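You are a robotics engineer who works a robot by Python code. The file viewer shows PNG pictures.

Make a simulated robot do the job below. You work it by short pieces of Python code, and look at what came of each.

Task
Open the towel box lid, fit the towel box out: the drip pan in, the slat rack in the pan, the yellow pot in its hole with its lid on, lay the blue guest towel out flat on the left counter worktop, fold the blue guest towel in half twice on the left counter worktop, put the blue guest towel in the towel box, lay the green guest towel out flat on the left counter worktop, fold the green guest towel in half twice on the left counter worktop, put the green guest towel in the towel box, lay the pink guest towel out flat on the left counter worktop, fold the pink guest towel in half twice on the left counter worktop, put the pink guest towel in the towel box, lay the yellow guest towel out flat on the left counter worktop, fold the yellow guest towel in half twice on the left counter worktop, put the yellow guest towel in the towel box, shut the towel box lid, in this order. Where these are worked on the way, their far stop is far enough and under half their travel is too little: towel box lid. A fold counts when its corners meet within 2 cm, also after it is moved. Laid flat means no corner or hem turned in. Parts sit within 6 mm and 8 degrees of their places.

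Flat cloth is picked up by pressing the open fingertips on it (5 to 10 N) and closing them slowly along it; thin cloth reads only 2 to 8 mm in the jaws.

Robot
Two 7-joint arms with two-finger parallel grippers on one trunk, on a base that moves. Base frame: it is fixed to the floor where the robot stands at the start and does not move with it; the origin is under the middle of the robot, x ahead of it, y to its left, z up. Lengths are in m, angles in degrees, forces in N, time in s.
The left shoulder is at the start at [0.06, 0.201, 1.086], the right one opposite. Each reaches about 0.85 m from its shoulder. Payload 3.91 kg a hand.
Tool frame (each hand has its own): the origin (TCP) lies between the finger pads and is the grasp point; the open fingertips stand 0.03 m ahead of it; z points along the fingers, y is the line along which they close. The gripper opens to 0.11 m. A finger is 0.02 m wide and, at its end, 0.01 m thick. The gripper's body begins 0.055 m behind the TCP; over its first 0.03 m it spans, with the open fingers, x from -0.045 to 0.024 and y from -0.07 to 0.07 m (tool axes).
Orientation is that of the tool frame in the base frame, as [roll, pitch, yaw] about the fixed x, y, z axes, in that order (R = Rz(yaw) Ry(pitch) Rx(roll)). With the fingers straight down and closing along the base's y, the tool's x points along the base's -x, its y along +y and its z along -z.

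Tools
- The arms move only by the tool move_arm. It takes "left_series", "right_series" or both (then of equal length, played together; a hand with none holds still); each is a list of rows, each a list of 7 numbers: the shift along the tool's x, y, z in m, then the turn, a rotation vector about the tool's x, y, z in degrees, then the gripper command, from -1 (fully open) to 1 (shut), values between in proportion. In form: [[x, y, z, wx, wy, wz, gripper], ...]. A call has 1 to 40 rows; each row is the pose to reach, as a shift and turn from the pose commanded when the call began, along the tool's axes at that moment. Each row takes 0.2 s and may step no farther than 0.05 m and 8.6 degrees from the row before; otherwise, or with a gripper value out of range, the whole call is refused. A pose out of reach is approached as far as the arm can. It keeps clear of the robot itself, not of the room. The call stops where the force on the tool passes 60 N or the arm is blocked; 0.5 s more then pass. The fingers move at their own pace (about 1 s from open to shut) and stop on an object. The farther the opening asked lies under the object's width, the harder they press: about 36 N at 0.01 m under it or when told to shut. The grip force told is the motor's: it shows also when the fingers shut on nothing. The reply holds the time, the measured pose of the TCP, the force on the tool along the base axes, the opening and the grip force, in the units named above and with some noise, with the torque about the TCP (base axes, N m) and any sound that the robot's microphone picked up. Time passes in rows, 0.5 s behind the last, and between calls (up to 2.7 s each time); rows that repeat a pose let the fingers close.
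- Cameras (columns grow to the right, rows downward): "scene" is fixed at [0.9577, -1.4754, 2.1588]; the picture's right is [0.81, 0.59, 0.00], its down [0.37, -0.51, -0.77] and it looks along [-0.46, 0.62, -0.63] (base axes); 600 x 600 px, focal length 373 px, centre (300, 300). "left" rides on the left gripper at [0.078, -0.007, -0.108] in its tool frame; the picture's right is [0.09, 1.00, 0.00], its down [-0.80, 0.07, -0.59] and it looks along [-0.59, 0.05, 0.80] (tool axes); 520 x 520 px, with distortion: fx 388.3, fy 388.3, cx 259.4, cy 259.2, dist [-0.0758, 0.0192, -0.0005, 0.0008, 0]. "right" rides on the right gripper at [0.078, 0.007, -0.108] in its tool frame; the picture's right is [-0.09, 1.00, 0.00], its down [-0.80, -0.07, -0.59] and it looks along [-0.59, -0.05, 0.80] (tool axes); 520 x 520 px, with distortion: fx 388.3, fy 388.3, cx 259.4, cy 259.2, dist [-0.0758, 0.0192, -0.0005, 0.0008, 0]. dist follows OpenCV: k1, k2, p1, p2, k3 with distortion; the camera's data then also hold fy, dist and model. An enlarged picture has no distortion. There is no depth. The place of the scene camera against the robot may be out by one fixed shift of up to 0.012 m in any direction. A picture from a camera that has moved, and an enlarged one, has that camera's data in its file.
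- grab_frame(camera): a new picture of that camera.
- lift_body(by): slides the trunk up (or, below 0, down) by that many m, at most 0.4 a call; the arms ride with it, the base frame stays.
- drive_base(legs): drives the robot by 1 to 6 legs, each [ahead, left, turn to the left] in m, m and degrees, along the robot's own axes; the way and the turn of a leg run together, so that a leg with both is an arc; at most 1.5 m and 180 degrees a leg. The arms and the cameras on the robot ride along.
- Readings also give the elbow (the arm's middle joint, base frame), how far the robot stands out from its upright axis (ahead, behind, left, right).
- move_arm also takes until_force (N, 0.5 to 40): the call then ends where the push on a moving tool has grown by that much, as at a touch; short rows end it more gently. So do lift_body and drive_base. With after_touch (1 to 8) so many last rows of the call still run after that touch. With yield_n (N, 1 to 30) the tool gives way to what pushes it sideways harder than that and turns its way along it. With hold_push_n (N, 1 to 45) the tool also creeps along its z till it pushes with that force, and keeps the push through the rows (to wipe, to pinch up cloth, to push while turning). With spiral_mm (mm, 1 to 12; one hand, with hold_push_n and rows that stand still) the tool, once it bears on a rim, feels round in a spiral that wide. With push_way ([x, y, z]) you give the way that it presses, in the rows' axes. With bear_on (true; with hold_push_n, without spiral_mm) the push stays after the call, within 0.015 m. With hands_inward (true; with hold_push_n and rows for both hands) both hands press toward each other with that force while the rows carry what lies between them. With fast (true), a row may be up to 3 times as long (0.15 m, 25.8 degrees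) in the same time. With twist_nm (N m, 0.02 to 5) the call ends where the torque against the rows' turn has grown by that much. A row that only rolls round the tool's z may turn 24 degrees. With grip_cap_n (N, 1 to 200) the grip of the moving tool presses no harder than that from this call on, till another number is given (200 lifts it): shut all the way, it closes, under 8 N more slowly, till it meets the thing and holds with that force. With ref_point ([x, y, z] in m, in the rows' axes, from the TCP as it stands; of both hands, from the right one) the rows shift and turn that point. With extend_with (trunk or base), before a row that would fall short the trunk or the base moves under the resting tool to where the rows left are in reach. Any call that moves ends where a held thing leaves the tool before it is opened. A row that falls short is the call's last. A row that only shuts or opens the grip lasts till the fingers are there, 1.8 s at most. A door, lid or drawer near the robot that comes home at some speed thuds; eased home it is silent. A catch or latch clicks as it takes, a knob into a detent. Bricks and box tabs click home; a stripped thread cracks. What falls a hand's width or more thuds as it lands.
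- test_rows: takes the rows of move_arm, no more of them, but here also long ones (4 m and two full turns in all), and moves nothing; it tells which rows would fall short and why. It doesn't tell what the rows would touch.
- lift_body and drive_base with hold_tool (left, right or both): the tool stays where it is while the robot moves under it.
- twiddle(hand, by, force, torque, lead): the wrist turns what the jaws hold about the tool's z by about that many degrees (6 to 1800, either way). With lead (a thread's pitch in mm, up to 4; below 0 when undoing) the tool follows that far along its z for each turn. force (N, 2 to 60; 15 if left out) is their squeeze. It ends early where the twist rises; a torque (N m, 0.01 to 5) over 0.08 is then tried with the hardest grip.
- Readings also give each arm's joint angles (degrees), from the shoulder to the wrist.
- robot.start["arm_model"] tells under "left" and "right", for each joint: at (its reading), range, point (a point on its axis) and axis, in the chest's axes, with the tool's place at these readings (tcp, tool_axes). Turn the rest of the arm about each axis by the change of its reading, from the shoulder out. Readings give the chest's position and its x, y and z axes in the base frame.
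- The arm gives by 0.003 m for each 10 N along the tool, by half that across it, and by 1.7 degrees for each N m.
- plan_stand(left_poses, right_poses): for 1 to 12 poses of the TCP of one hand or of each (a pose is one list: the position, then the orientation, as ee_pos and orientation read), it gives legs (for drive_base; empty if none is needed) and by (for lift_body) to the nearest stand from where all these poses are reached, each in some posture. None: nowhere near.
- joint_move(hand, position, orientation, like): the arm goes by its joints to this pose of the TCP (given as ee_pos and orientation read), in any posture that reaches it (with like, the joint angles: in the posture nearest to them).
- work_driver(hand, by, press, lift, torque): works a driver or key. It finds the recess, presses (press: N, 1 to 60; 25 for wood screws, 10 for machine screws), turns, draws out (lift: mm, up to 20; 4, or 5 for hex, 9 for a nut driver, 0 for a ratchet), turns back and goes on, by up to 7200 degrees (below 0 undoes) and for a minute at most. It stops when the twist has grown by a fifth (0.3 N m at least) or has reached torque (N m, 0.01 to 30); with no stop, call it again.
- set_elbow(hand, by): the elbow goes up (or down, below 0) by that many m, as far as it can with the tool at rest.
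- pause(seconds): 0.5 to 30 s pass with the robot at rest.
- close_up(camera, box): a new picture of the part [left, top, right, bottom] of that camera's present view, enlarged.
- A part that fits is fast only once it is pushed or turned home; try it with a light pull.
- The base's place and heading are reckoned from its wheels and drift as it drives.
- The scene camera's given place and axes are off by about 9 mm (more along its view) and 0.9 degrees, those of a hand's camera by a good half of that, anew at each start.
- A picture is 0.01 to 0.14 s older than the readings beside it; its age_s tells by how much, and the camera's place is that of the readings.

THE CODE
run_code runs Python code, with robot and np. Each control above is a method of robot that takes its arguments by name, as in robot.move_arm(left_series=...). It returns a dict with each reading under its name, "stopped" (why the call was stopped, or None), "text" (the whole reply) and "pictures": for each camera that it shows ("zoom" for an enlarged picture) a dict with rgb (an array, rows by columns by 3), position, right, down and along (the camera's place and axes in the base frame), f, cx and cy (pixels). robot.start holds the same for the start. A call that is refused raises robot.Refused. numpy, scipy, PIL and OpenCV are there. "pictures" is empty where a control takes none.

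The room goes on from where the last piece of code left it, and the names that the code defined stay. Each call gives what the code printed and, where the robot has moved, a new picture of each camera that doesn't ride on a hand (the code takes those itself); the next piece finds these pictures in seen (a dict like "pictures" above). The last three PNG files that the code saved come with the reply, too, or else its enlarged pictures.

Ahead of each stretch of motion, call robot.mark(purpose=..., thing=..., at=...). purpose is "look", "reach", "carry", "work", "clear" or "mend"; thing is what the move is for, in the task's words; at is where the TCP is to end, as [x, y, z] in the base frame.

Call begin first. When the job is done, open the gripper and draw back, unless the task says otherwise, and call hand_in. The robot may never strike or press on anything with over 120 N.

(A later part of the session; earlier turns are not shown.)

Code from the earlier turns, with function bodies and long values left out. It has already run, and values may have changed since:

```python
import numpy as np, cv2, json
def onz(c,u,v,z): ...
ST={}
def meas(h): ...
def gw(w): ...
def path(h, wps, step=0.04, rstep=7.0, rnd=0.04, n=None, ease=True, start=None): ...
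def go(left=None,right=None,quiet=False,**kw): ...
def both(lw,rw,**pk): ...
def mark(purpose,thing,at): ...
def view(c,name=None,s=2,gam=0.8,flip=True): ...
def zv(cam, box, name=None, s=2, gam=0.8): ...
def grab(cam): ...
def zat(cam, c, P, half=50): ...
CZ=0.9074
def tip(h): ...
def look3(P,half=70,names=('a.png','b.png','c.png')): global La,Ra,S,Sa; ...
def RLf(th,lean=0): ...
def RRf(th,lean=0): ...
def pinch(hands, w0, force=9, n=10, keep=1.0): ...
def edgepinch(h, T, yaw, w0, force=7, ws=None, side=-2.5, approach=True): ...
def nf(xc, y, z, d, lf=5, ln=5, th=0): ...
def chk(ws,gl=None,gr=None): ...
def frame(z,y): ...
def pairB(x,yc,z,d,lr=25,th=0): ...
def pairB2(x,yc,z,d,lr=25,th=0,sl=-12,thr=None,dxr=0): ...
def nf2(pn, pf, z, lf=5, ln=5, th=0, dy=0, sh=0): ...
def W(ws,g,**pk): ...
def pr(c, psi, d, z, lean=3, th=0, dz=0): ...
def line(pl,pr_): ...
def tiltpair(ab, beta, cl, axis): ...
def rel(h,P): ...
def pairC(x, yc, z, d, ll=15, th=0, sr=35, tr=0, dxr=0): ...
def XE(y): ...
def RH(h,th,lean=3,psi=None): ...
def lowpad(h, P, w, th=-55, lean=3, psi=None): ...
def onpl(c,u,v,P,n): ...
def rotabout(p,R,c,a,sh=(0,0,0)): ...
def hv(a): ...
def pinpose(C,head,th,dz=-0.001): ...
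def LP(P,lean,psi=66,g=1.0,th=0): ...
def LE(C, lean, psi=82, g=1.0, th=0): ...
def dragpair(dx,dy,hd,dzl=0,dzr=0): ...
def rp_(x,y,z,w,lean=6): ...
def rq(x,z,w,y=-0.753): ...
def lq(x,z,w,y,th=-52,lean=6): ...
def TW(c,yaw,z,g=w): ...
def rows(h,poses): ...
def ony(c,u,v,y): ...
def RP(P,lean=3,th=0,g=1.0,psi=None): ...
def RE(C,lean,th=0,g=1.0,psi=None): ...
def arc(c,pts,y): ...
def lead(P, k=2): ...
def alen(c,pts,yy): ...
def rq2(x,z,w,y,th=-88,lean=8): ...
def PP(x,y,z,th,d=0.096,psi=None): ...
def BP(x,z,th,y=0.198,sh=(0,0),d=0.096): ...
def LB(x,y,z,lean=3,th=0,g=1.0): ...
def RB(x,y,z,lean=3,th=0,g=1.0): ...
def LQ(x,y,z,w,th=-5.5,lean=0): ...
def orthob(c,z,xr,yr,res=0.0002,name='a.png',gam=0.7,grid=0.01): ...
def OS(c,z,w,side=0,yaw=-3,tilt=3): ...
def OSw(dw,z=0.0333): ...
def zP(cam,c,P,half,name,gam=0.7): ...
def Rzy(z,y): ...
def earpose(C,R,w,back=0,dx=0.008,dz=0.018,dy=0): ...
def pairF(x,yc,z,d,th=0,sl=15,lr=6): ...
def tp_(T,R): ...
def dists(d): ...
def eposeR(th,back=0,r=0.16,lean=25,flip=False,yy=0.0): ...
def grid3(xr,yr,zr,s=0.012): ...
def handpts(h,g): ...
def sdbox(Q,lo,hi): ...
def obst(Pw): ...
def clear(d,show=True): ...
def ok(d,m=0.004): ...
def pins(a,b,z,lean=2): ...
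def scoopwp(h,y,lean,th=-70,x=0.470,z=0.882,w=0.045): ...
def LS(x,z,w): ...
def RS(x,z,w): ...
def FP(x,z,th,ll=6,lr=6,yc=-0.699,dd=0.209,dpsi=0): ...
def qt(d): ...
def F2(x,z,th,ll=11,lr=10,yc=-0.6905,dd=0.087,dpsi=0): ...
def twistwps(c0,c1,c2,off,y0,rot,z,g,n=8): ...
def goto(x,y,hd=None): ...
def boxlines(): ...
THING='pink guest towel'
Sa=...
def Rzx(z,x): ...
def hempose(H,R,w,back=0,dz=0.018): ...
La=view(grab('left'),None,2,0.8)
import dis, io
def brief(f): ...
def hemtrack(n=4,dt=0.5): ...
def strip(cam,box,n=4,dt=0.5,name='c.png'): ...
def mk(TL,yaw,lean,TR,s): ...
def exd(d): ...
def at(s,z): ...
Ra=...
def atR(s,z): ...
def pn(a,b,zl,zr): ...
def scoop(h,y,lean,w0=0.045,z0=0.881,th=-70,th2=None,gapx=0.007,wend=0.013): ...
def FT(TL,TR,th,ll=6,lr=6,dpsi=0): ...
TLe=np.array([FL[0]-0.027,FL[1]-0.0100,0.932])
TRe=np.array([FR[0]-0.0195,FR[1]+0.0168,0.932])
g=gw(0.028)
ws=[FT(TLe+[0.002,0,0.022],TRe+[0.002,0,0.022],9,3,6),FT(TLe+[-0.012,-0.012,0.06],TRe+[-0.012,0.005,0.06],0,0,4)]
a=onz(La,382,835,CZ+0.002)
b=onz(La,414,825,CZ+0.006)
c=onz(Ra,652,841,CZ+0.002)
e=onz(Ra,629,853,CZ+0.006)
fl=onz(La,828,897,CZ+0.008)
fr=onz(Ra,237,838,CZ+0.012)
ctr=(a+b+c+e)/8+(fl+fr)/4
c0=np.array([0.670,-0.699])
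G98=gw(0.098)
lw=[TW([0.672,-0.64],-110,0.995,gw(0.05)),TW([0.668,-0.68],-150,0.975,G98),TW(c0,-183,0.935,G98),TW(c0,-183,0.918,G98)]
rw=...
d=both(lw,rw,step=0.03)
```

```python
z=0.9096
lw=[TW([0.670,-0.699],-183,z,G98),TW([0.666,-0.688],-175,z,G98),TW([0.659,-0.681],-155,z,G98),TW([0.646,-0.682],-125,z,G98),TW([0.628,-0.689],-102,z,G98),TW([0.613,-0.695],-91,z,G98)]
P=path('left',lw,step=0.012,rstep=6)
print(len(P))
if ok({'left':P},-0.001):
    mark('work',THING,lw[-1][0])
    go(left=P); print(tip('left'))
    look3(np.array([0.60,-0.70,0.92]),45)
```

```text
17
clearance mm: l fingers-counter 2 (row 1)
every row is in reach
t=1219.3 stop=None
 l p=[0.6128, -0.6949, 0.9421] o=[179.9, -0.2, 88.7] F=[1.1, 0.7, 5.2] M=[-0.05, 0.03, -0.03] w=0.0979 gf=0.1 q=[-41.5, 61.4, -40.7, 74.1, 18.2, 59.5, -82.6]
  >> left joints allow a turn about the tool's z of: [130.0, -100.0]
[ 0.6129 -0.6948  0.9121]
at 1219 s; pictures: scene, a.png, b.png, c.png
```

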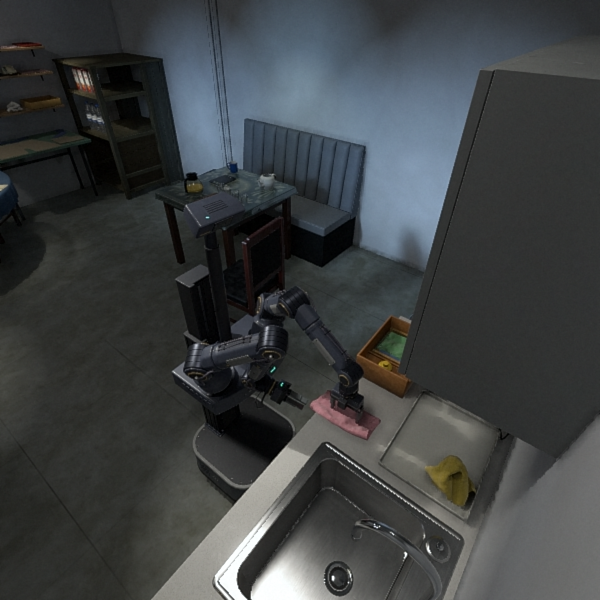

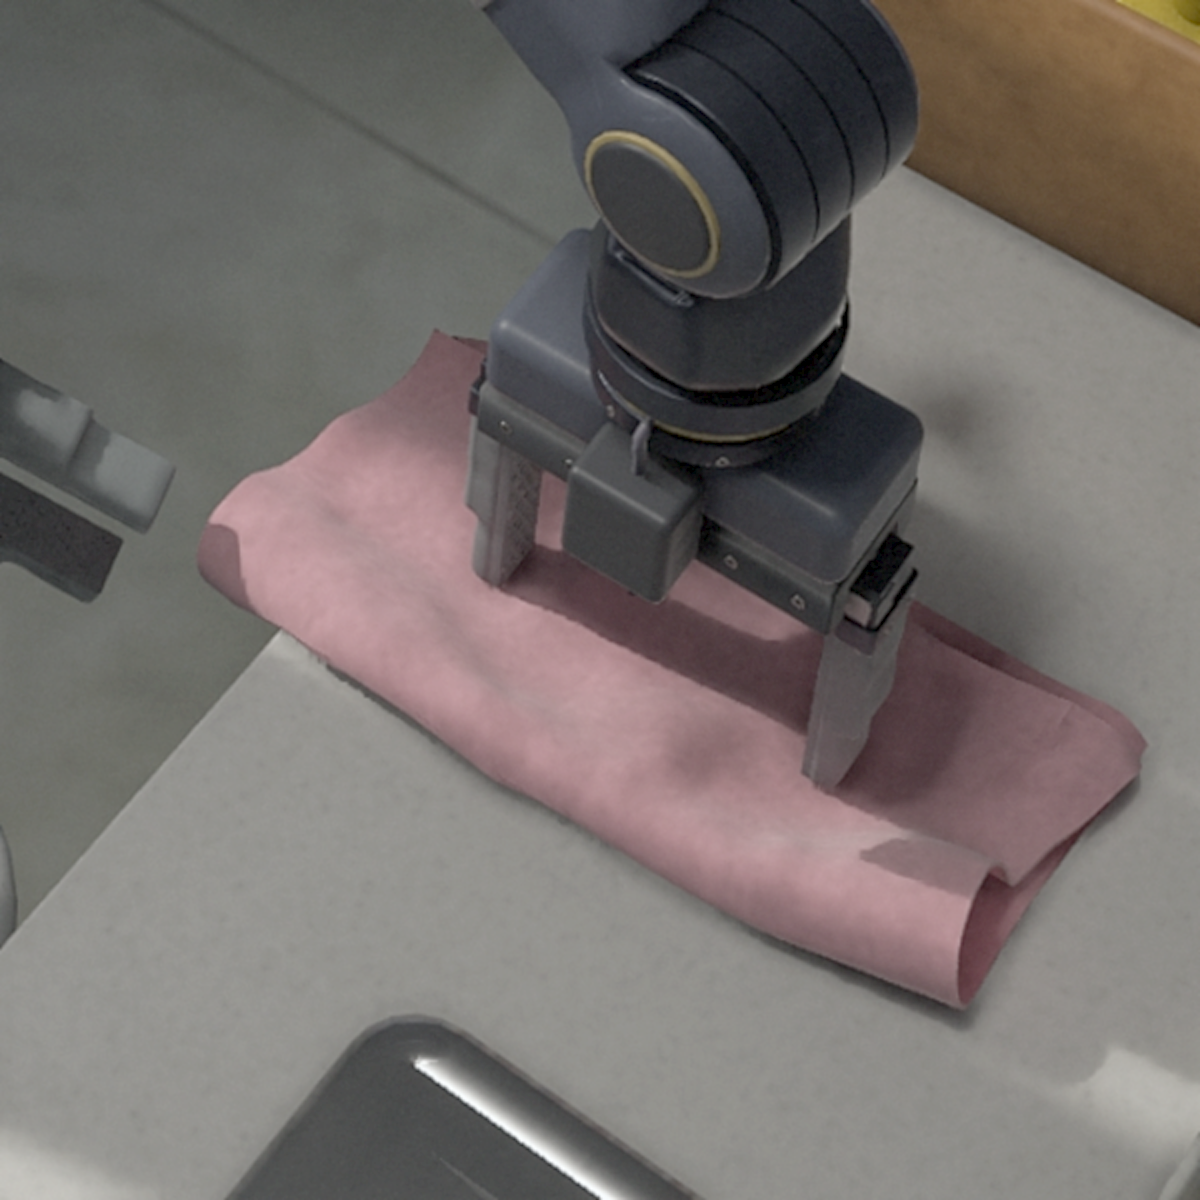

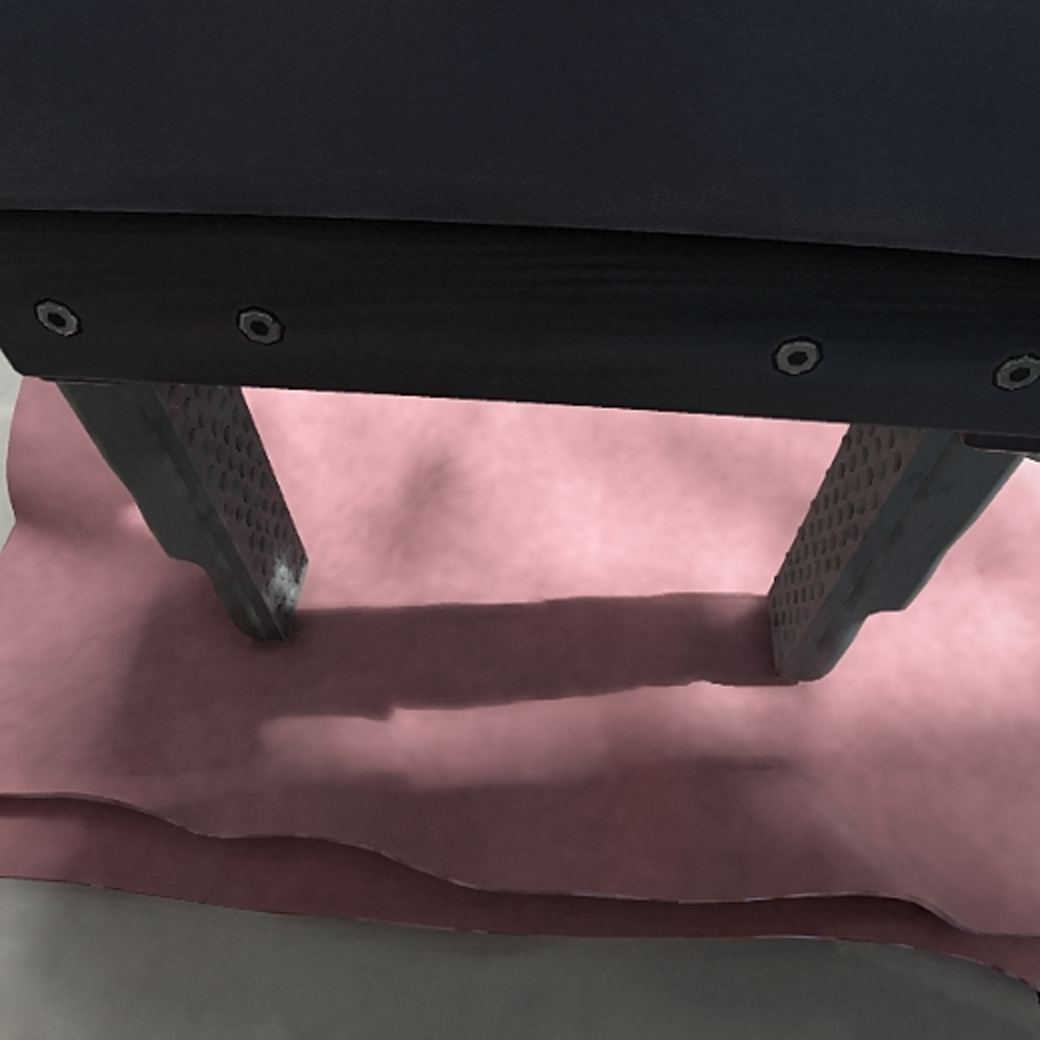

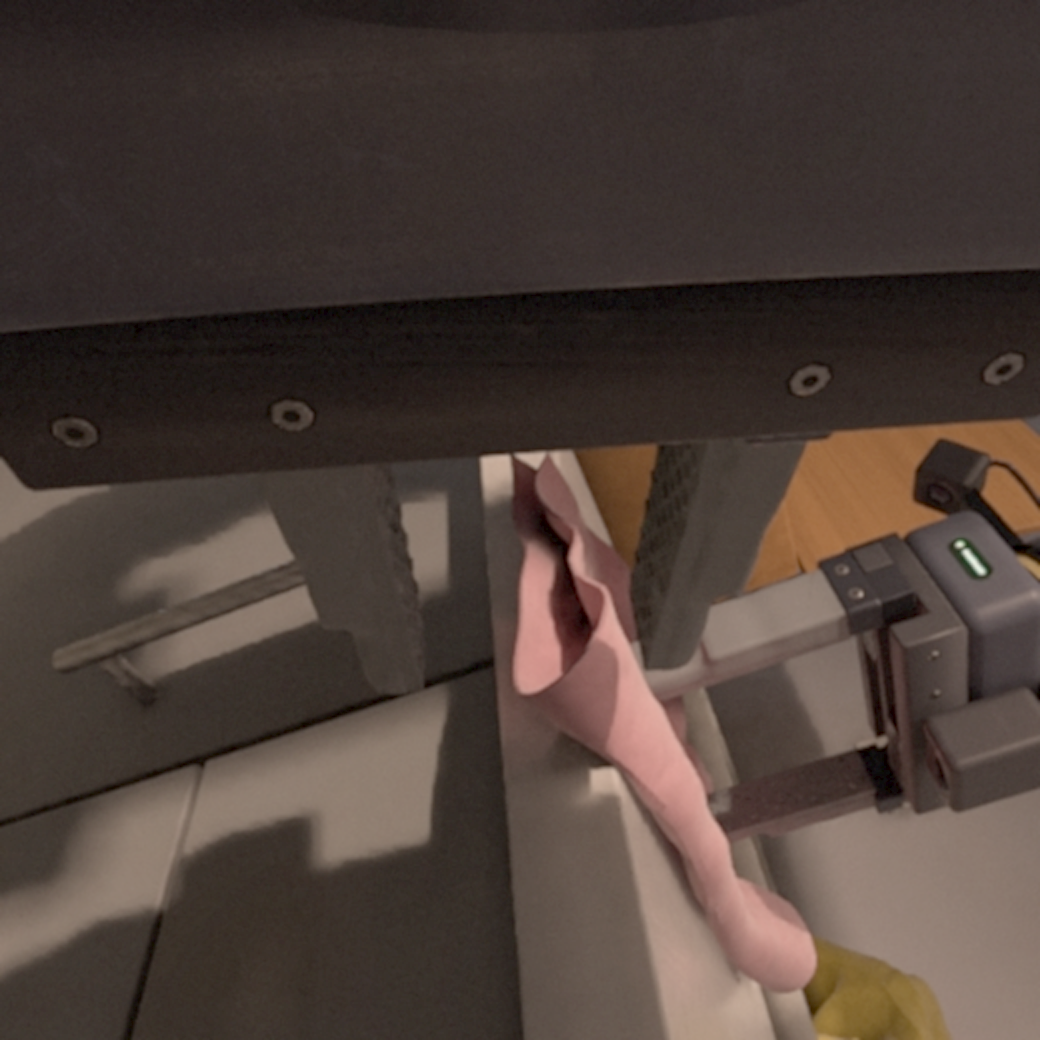

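```python
print(ony(Ra,515,680,-0.747),ony(Ra,610,610,-0.73))
yR=-0.7345
rw=[lowpad('right',[0.468,yR-0.003,0.878],0.056,-70,13)]+scoop('right',yR,11,w0=0.056,z0=0.8775,wend=0.016)
P=lead(path('right',rw,step=0.011),1)
print([round((1-w[2])*0.055,4) for w in P])
if ok({'right':P},-0.001):
    mark('reach',THING,rw[-1][0])
    go(right=P)
    A=zv('right',(380,480,740,840),'a.png',2,0.7)
    S=grab('scene'); Sz=zat('scene',S,np.array([0.535,-0.695,0.91]),25); Sv=view(Sz,'c.png',2,0.7,flip=False)
```

```text
[ 0.4739 -0.747   0.9   ] [ 0.4811 -0.73    0.9227]
[0.056, 0.056, 0.056, 0.056, 0.0555, 0.0332, 0.016, 0.016]
clearance mm: r fingers-counter 2 (row 6)
every row is in reach
t=1221.2 stop=None
 r p=[0.4875, -0.7395, 0.9271] o=[-109.6, 3.6, -81.6] F=[1.0, 0.7, -0.8] M=[-0.03, -0.03, -0.09] w=0.0158 gf=0.0 q=[-32.0, 61.5, 0.9, 134.5, 26.7, -82.3, -100.5]
  >> right joints allow a turn about the tool's z of: [360.0, -50.0]
at 1221 s; pictures: scene, a.png, c.png
```

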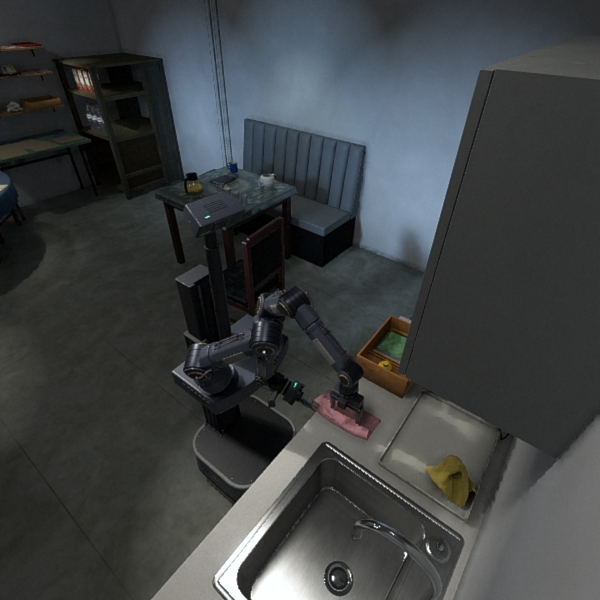

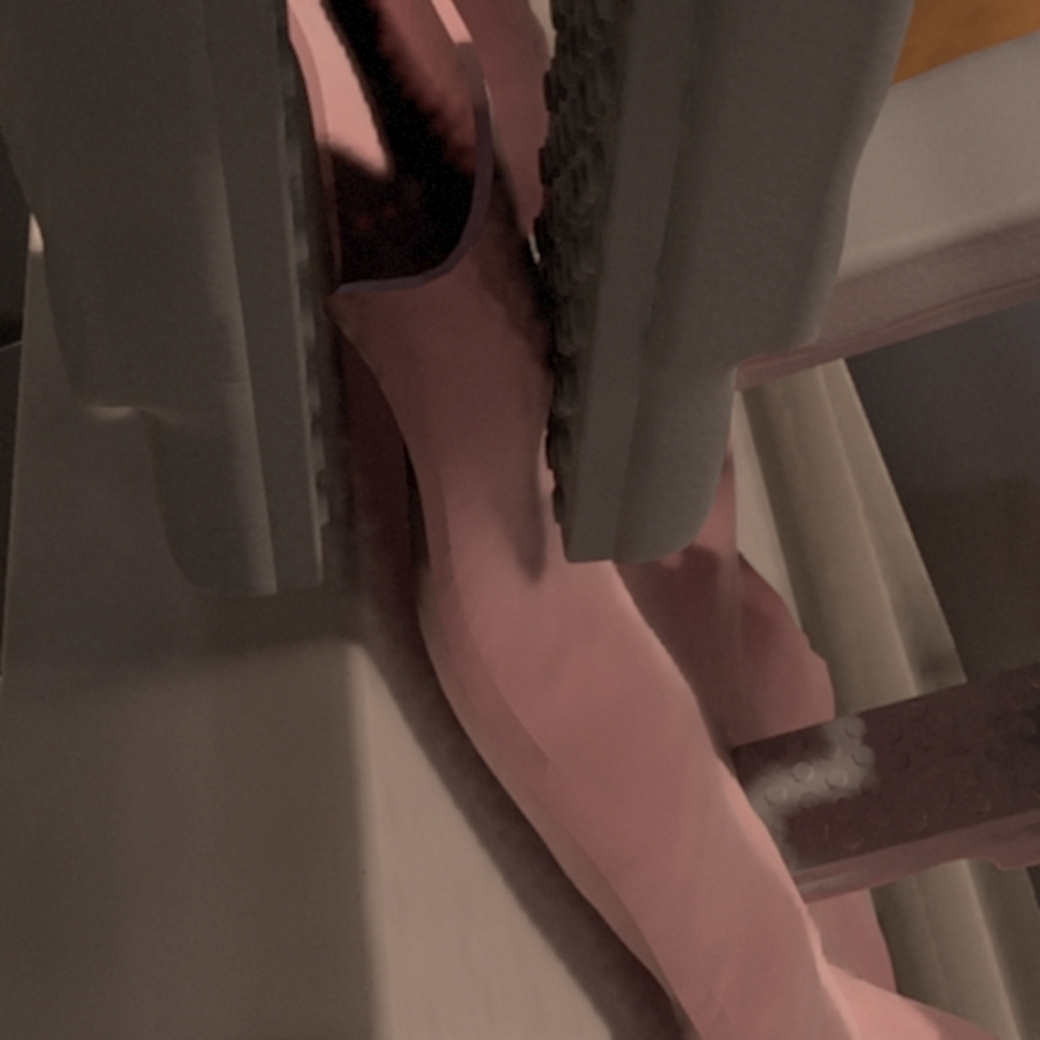

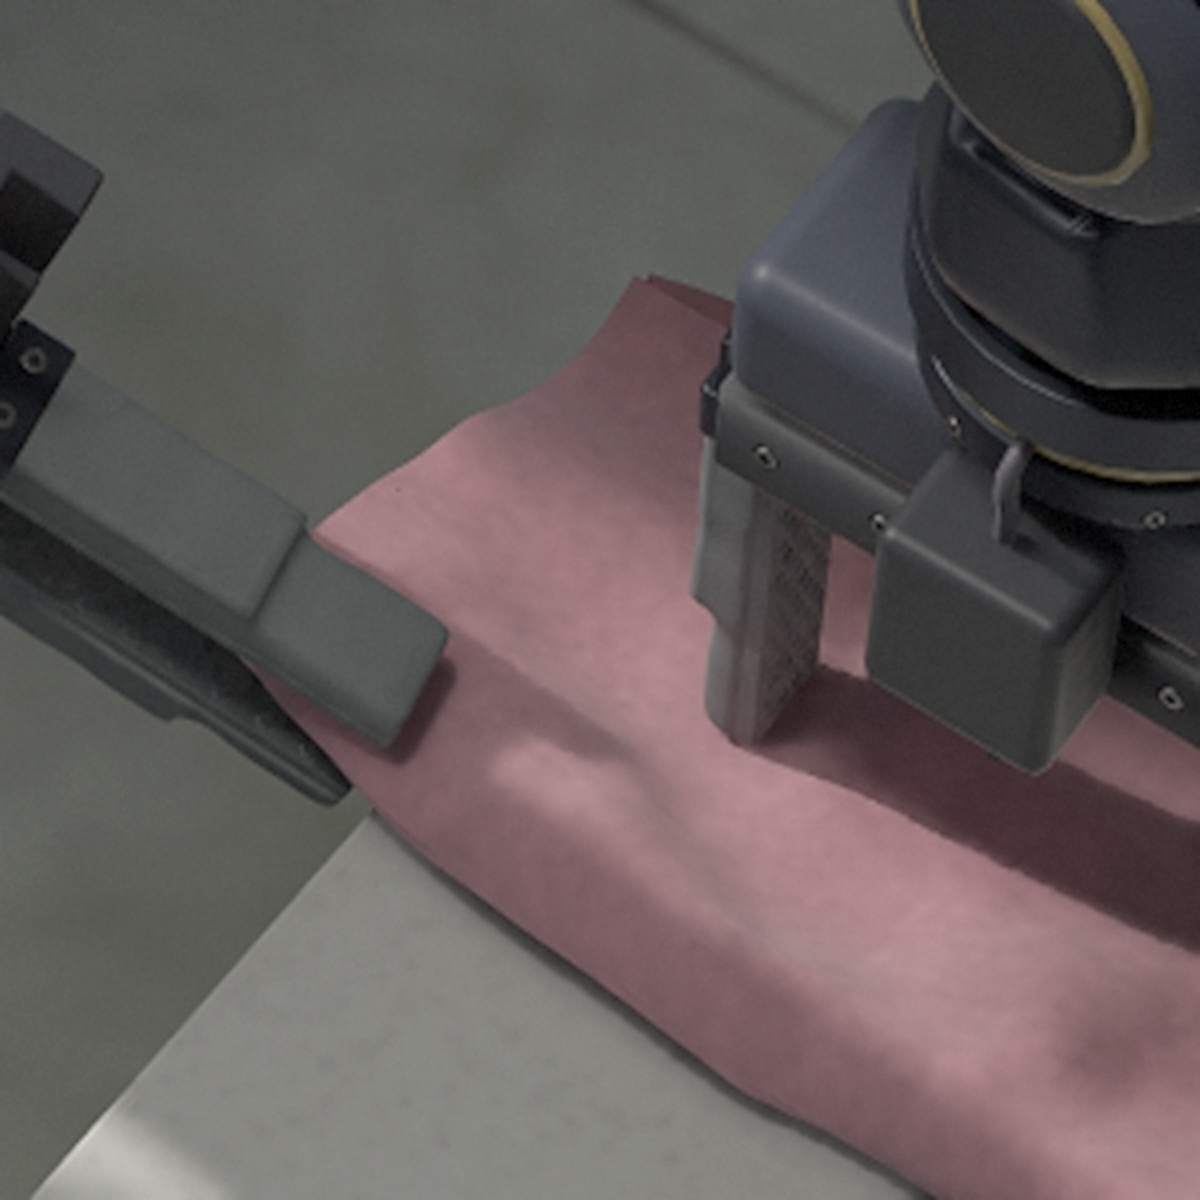

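```python
r=lowpad('right',[XE(yR)-0.0065,yR,0.9135],0.003,-70,11)
go(right=[(r[0],r[1],1.0)]*3)
yL=-0.6455
lw=[TW([0.613,-0.695],-91,0.935,G98),TW([0.59,-0.665],-91.5,0.965,gw(0.06)),lowpad('left',[0.535,-0.635,0.965],0.05,-22,12),lowpad('left',[0.478,-0.63,0.93],0.05,-50,17),lowpad('left',[0.468,-0.638,0.893],0.05,-66,18),lowpad('left',[0.474,yL,0.879],0.05,-70,17)]
P=path('left',lw,step=0.028)
if ok({'left':P}):
    mark('reach',THING,lw[-1][0])
    go(left=P)
    look3(np.array([0.58,-0.69,0.92]),42)
    B=zv('left',(340,520,700,880),'c.png',2,0.7)
```

```text
t=1222.0 stop=None
 r p=[0.4856, -0.7399, 0.9255] o=[-109.6, 3.7, -81.6] F=[1.2, 0.8, -1.0] M=[-0.03, -0.05, -0.1] w=0.0025 gf=36.3 q=[-32.0, 61.9, 0.9, 134.7, 26.7, -82.8, -100.2]
  >> right joints allow a turn about the tool's z of: [360.0, -40.0]
clearance mm: l fingers-counter 18 (row 0)
every row is in reach
t=1225.4 stop=None
 l p=[0.4543, -0.636, 0.913] o=[109.1, 5.7, 71.4] F=[0.2, 0.7, 0.7] M=[0.01, 0.08, -0.08] w=0.0497 gf=0.1 q=[-5.0, 62.7, -2.4, 146.9, -7.2, -95.6, -106.5]
  >> left joints allow a turn about the tool's z of: [100.0, -220.0]
at 1225 s; pictures: scene, a.png, b.png, c.png
```

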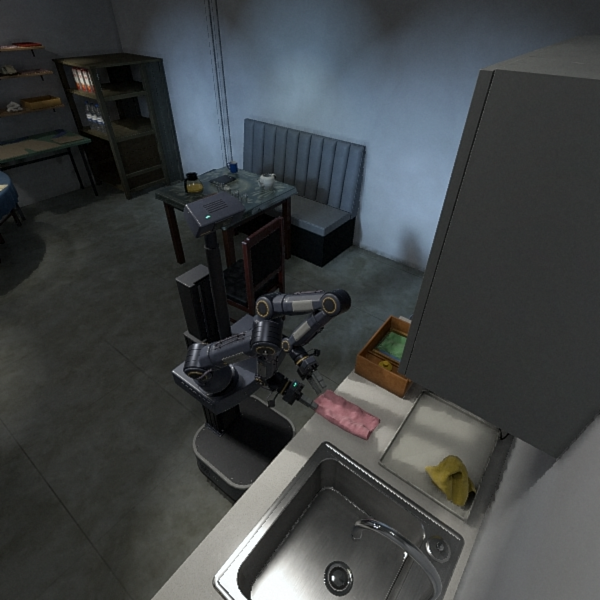

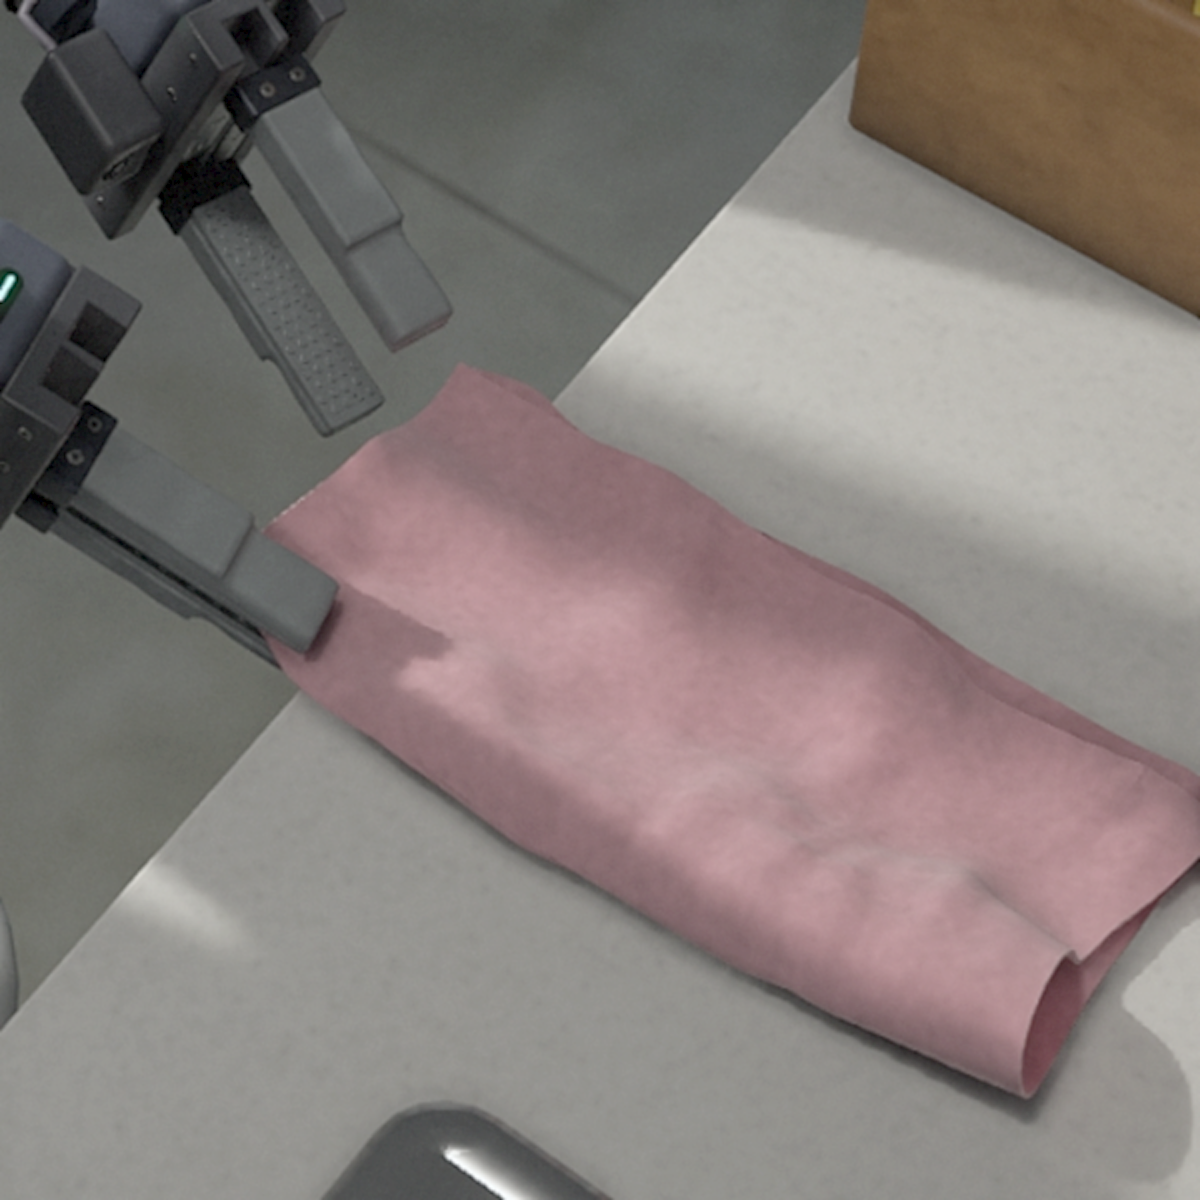

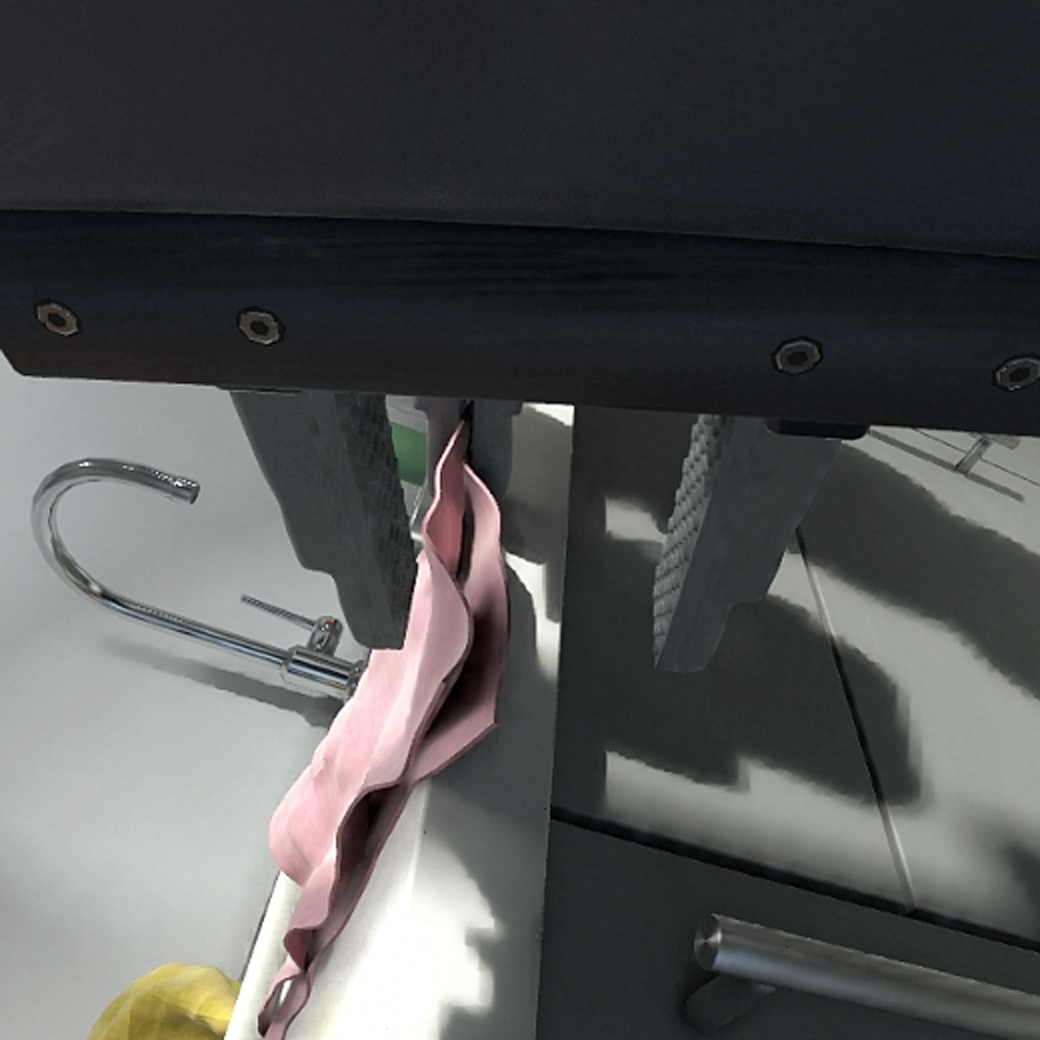

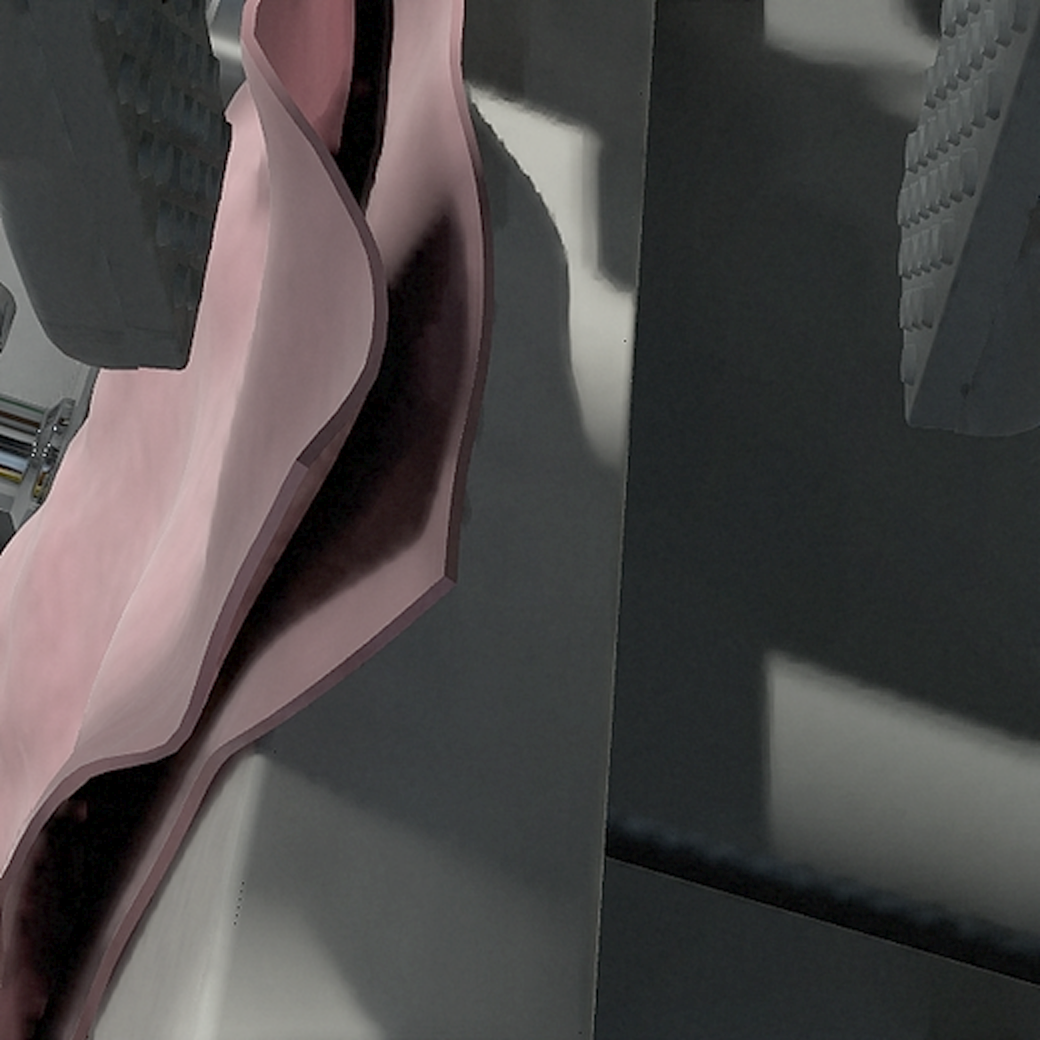

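```python
p,R=meas('left'); w=ST['left_width']
ftrue=p+R@np.array([0,w/2,0.03])
print('upper pad tip',ftrue)
fs=(onz(Sa,393,350,ftrue[2])+onz(Sa,452,317,ftrue[2]))/2; soff=fs-ftrue; print('scene off',soff)
for yy in (-0.630,-0.635,-0.640,-0.645):
    q=ony(B,303,462,yy); print('c4',q,onz(Sa,463,365,q[2])-soff,' c1',ony(B,452,578,yy))
```

```text
upper pad tip [ 0.4893 -0.6463  0.9266]
scene off [ 0.0055 -0.0026  0.    ]
c4 [ 0.489  -0.63    0.9173] [ 0.501  -0.6425  0.9173]  c1 [ 0.4954 -0.63    0.9042]
c4 [ 0.4943 -0.635   0.9163] [ 0.5006 -0.6418  0.9163]  c1 [ 0.501  -0.635   0.9025]
c4 [ 0.4996 -0.64    0.9153] [ 0.5002 -0.6412  0.9153]  c1 [ 0.5065 -0.64    0.9009]
c4 [ 0.5048 -0.645   0.9144] [ 0.4999 -0.6405  0.9144]  c1 [ 0.5121 -0.645   0.8993]
at 1225 s; pictures: none, as the robot has not moved
```

```python
yL=-0.6495
lw=scoop('left',yL,17,w0=0.05,z0=0.880,wend=0.015)
P=lead(path('left',lw,step=0.01),1)
if ok({'left':P},-0.001):
    mark('reach',THING,lw[-1][0])
    go(left=P)
    B=zv('left',(340,480,700,840),'b.png',2,0.7)
    S=grab('scene'); Sz=zat('scene',S,np.array([0.535,-0.69,0.91]),25); Sv=view(Sz,'c.png',2,0.7,flip=False)
```

```text
clearance mm: l fingers-counter 2 (row 5)
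every row is in reach
t=1227.1 stop=None
 l p=[0.4932, -0.6397, 0.9269] o=[109.1, 5.8, 71.5] F=[0.1, 0.9, 0.3] M=[-0.03, 0.04, -0.11] w=0.0144 gf=0.1 q=[-6.3, 54.8, -2.3, 142.1, -6.1, -82.9, -104.7]
  >> left joints allow a turn about the tool's z of: [110.0, -360.0]
at 1227 s; pictures: scene, b.png, c.png
```

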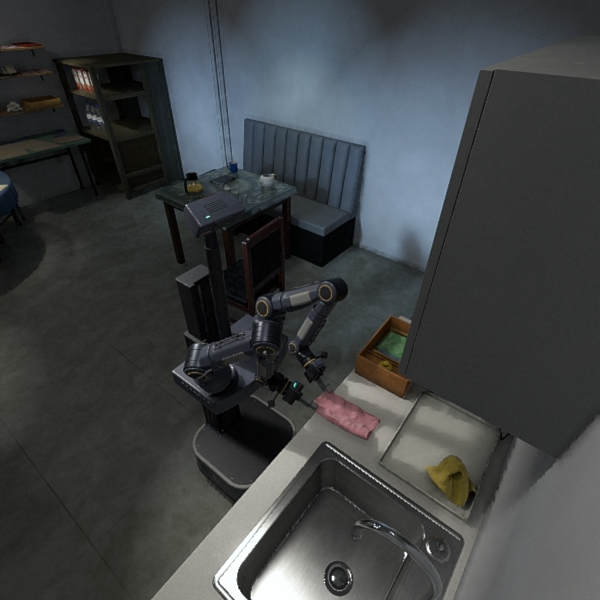

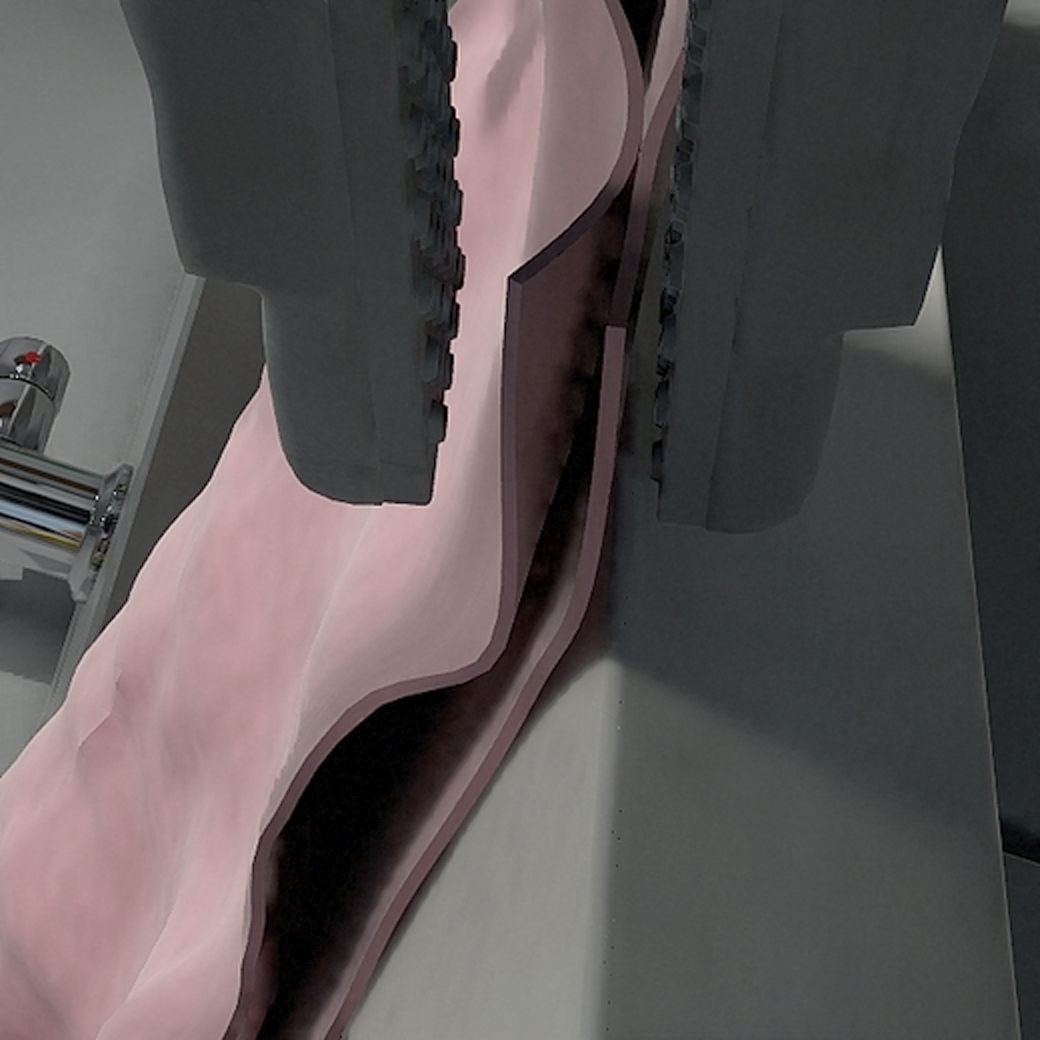

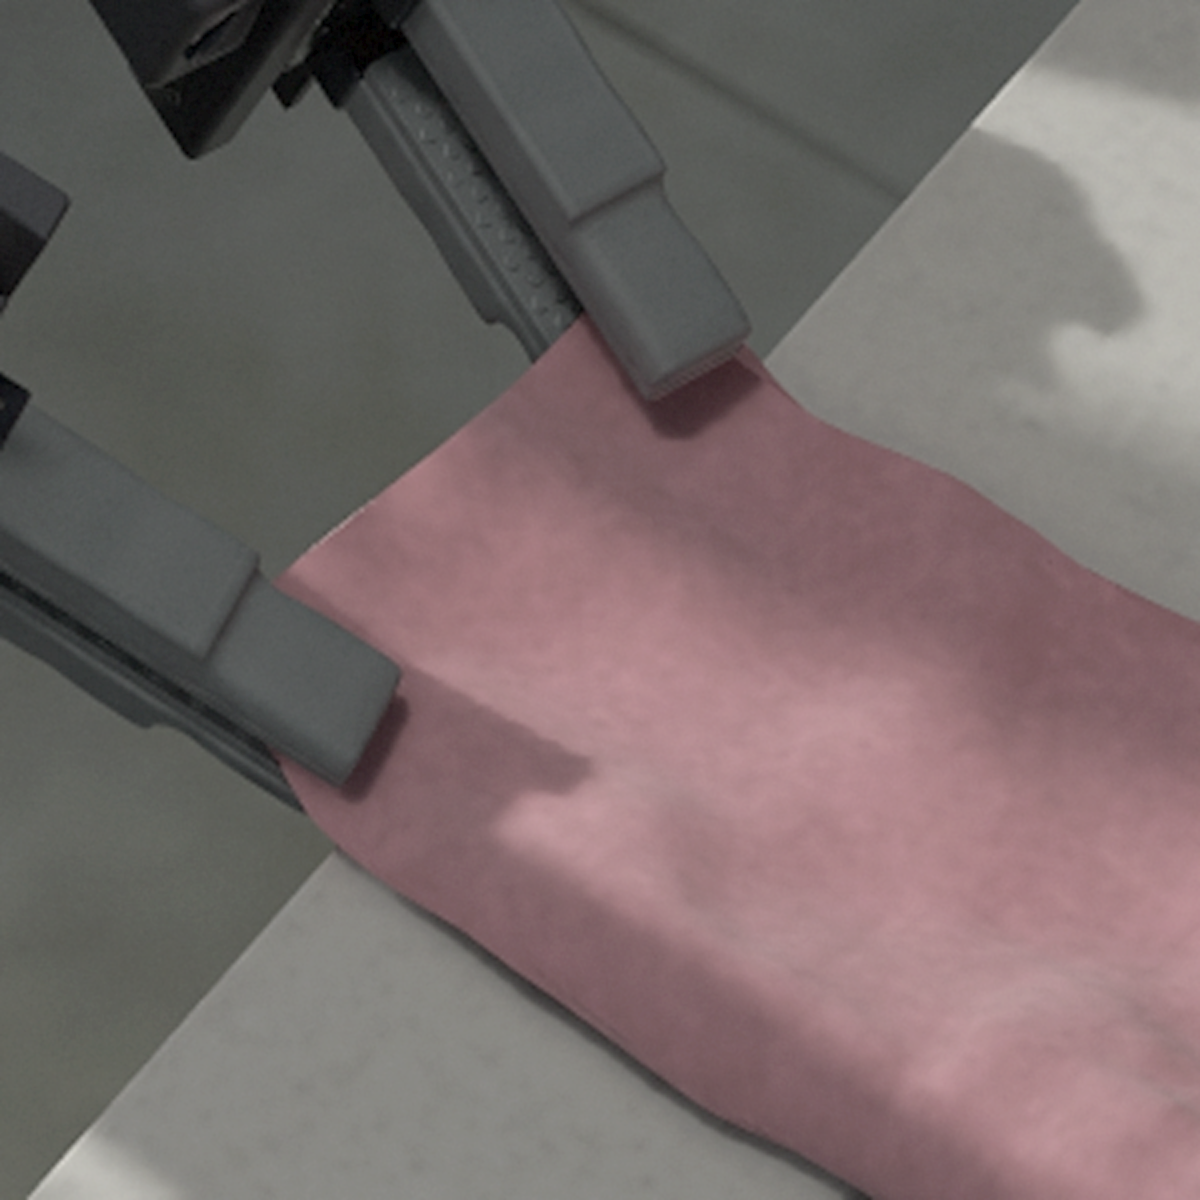

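```python
l=lowpad('left',[XE(yL)-0.0065,yL,0.9135],0.003,-70,17)
go(left=[(l[0],l[1],1.0)]*3)
print(tip('left'),tip('right'))
yc=-0.6932; dd=0.085
ws=[F2(0.514,0.938,-52,16,11,yc,dd),F2(0.522,0.98,-30,14,11,yc,dd),F2(0.532,1.016,-12,13,11,yc,dd),F2(0.56,1.018,0,12,11,yc,dd),F2(0.593,1.003,9,12,11,yc,dd),F2(0.622,0.976,15,12,11,yc,dd)]
d=W(ws,1.0,step=0.018)
print(len(d['left']))
if ok(d):
    mark('work',THING,ws[-1][0][0])
    go(**d)
    look3(np.array([0.66,-0.70,0.93]),40)
```

```text
t=1227.8 stop=None
 l p=[0.4914, -0.6391, 0.9252] o=[109.2, 5.8, 71.5] F=[0.4, 0.5, 0.8] M=[-0.02, 0.02, -0.06] w=0.0029 gf=36.1 q=[-6.1, 55.3, -2.4, 142.3, -6.3, -83.6, -104.7]
  >> left joints allow a turn about the tool's z of: [110.0, -260.0]
[ 0.518  -0.649   0.9154] [ 0.5136 -0.7348  0.9158]
17
clearance mm: l fingers-counter 8 (row 0), r fingers-counter 9 (row 0)
every row is in reach
t=1233.1 stop=None
 l p=[0.6301, -0.6474, 1.0051] o=[-165.1, 11.7, 90.8] F=[-0.2, 0.2, 0.8] M=[-0.02, -0.1, 0.03] w=0.0025 gf=35.7 q=[-31.4, 62.6, -49.8, 57.2, 34.4, 89.4, -94.9]
 r p=[0.626, -0.7448, 1.0053] o=[164.9, 10.9, -94.9] F=[-0.3, 1.1, -0.2] M=[-0.15, -0.06, 0.03] w=0.0025 gf=36.0 q=[-31.5, 63.9, -33.6, 50.8, 24.5, 87.6, -80.0]
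  >> left joints allow a turn about the tool's z of: [90.0, -280.0] | right joints allow a turn about the tool's z of: [260.0, -100.0]
at 1234 s; pictures: scene, a.png, b.png, c.png
```

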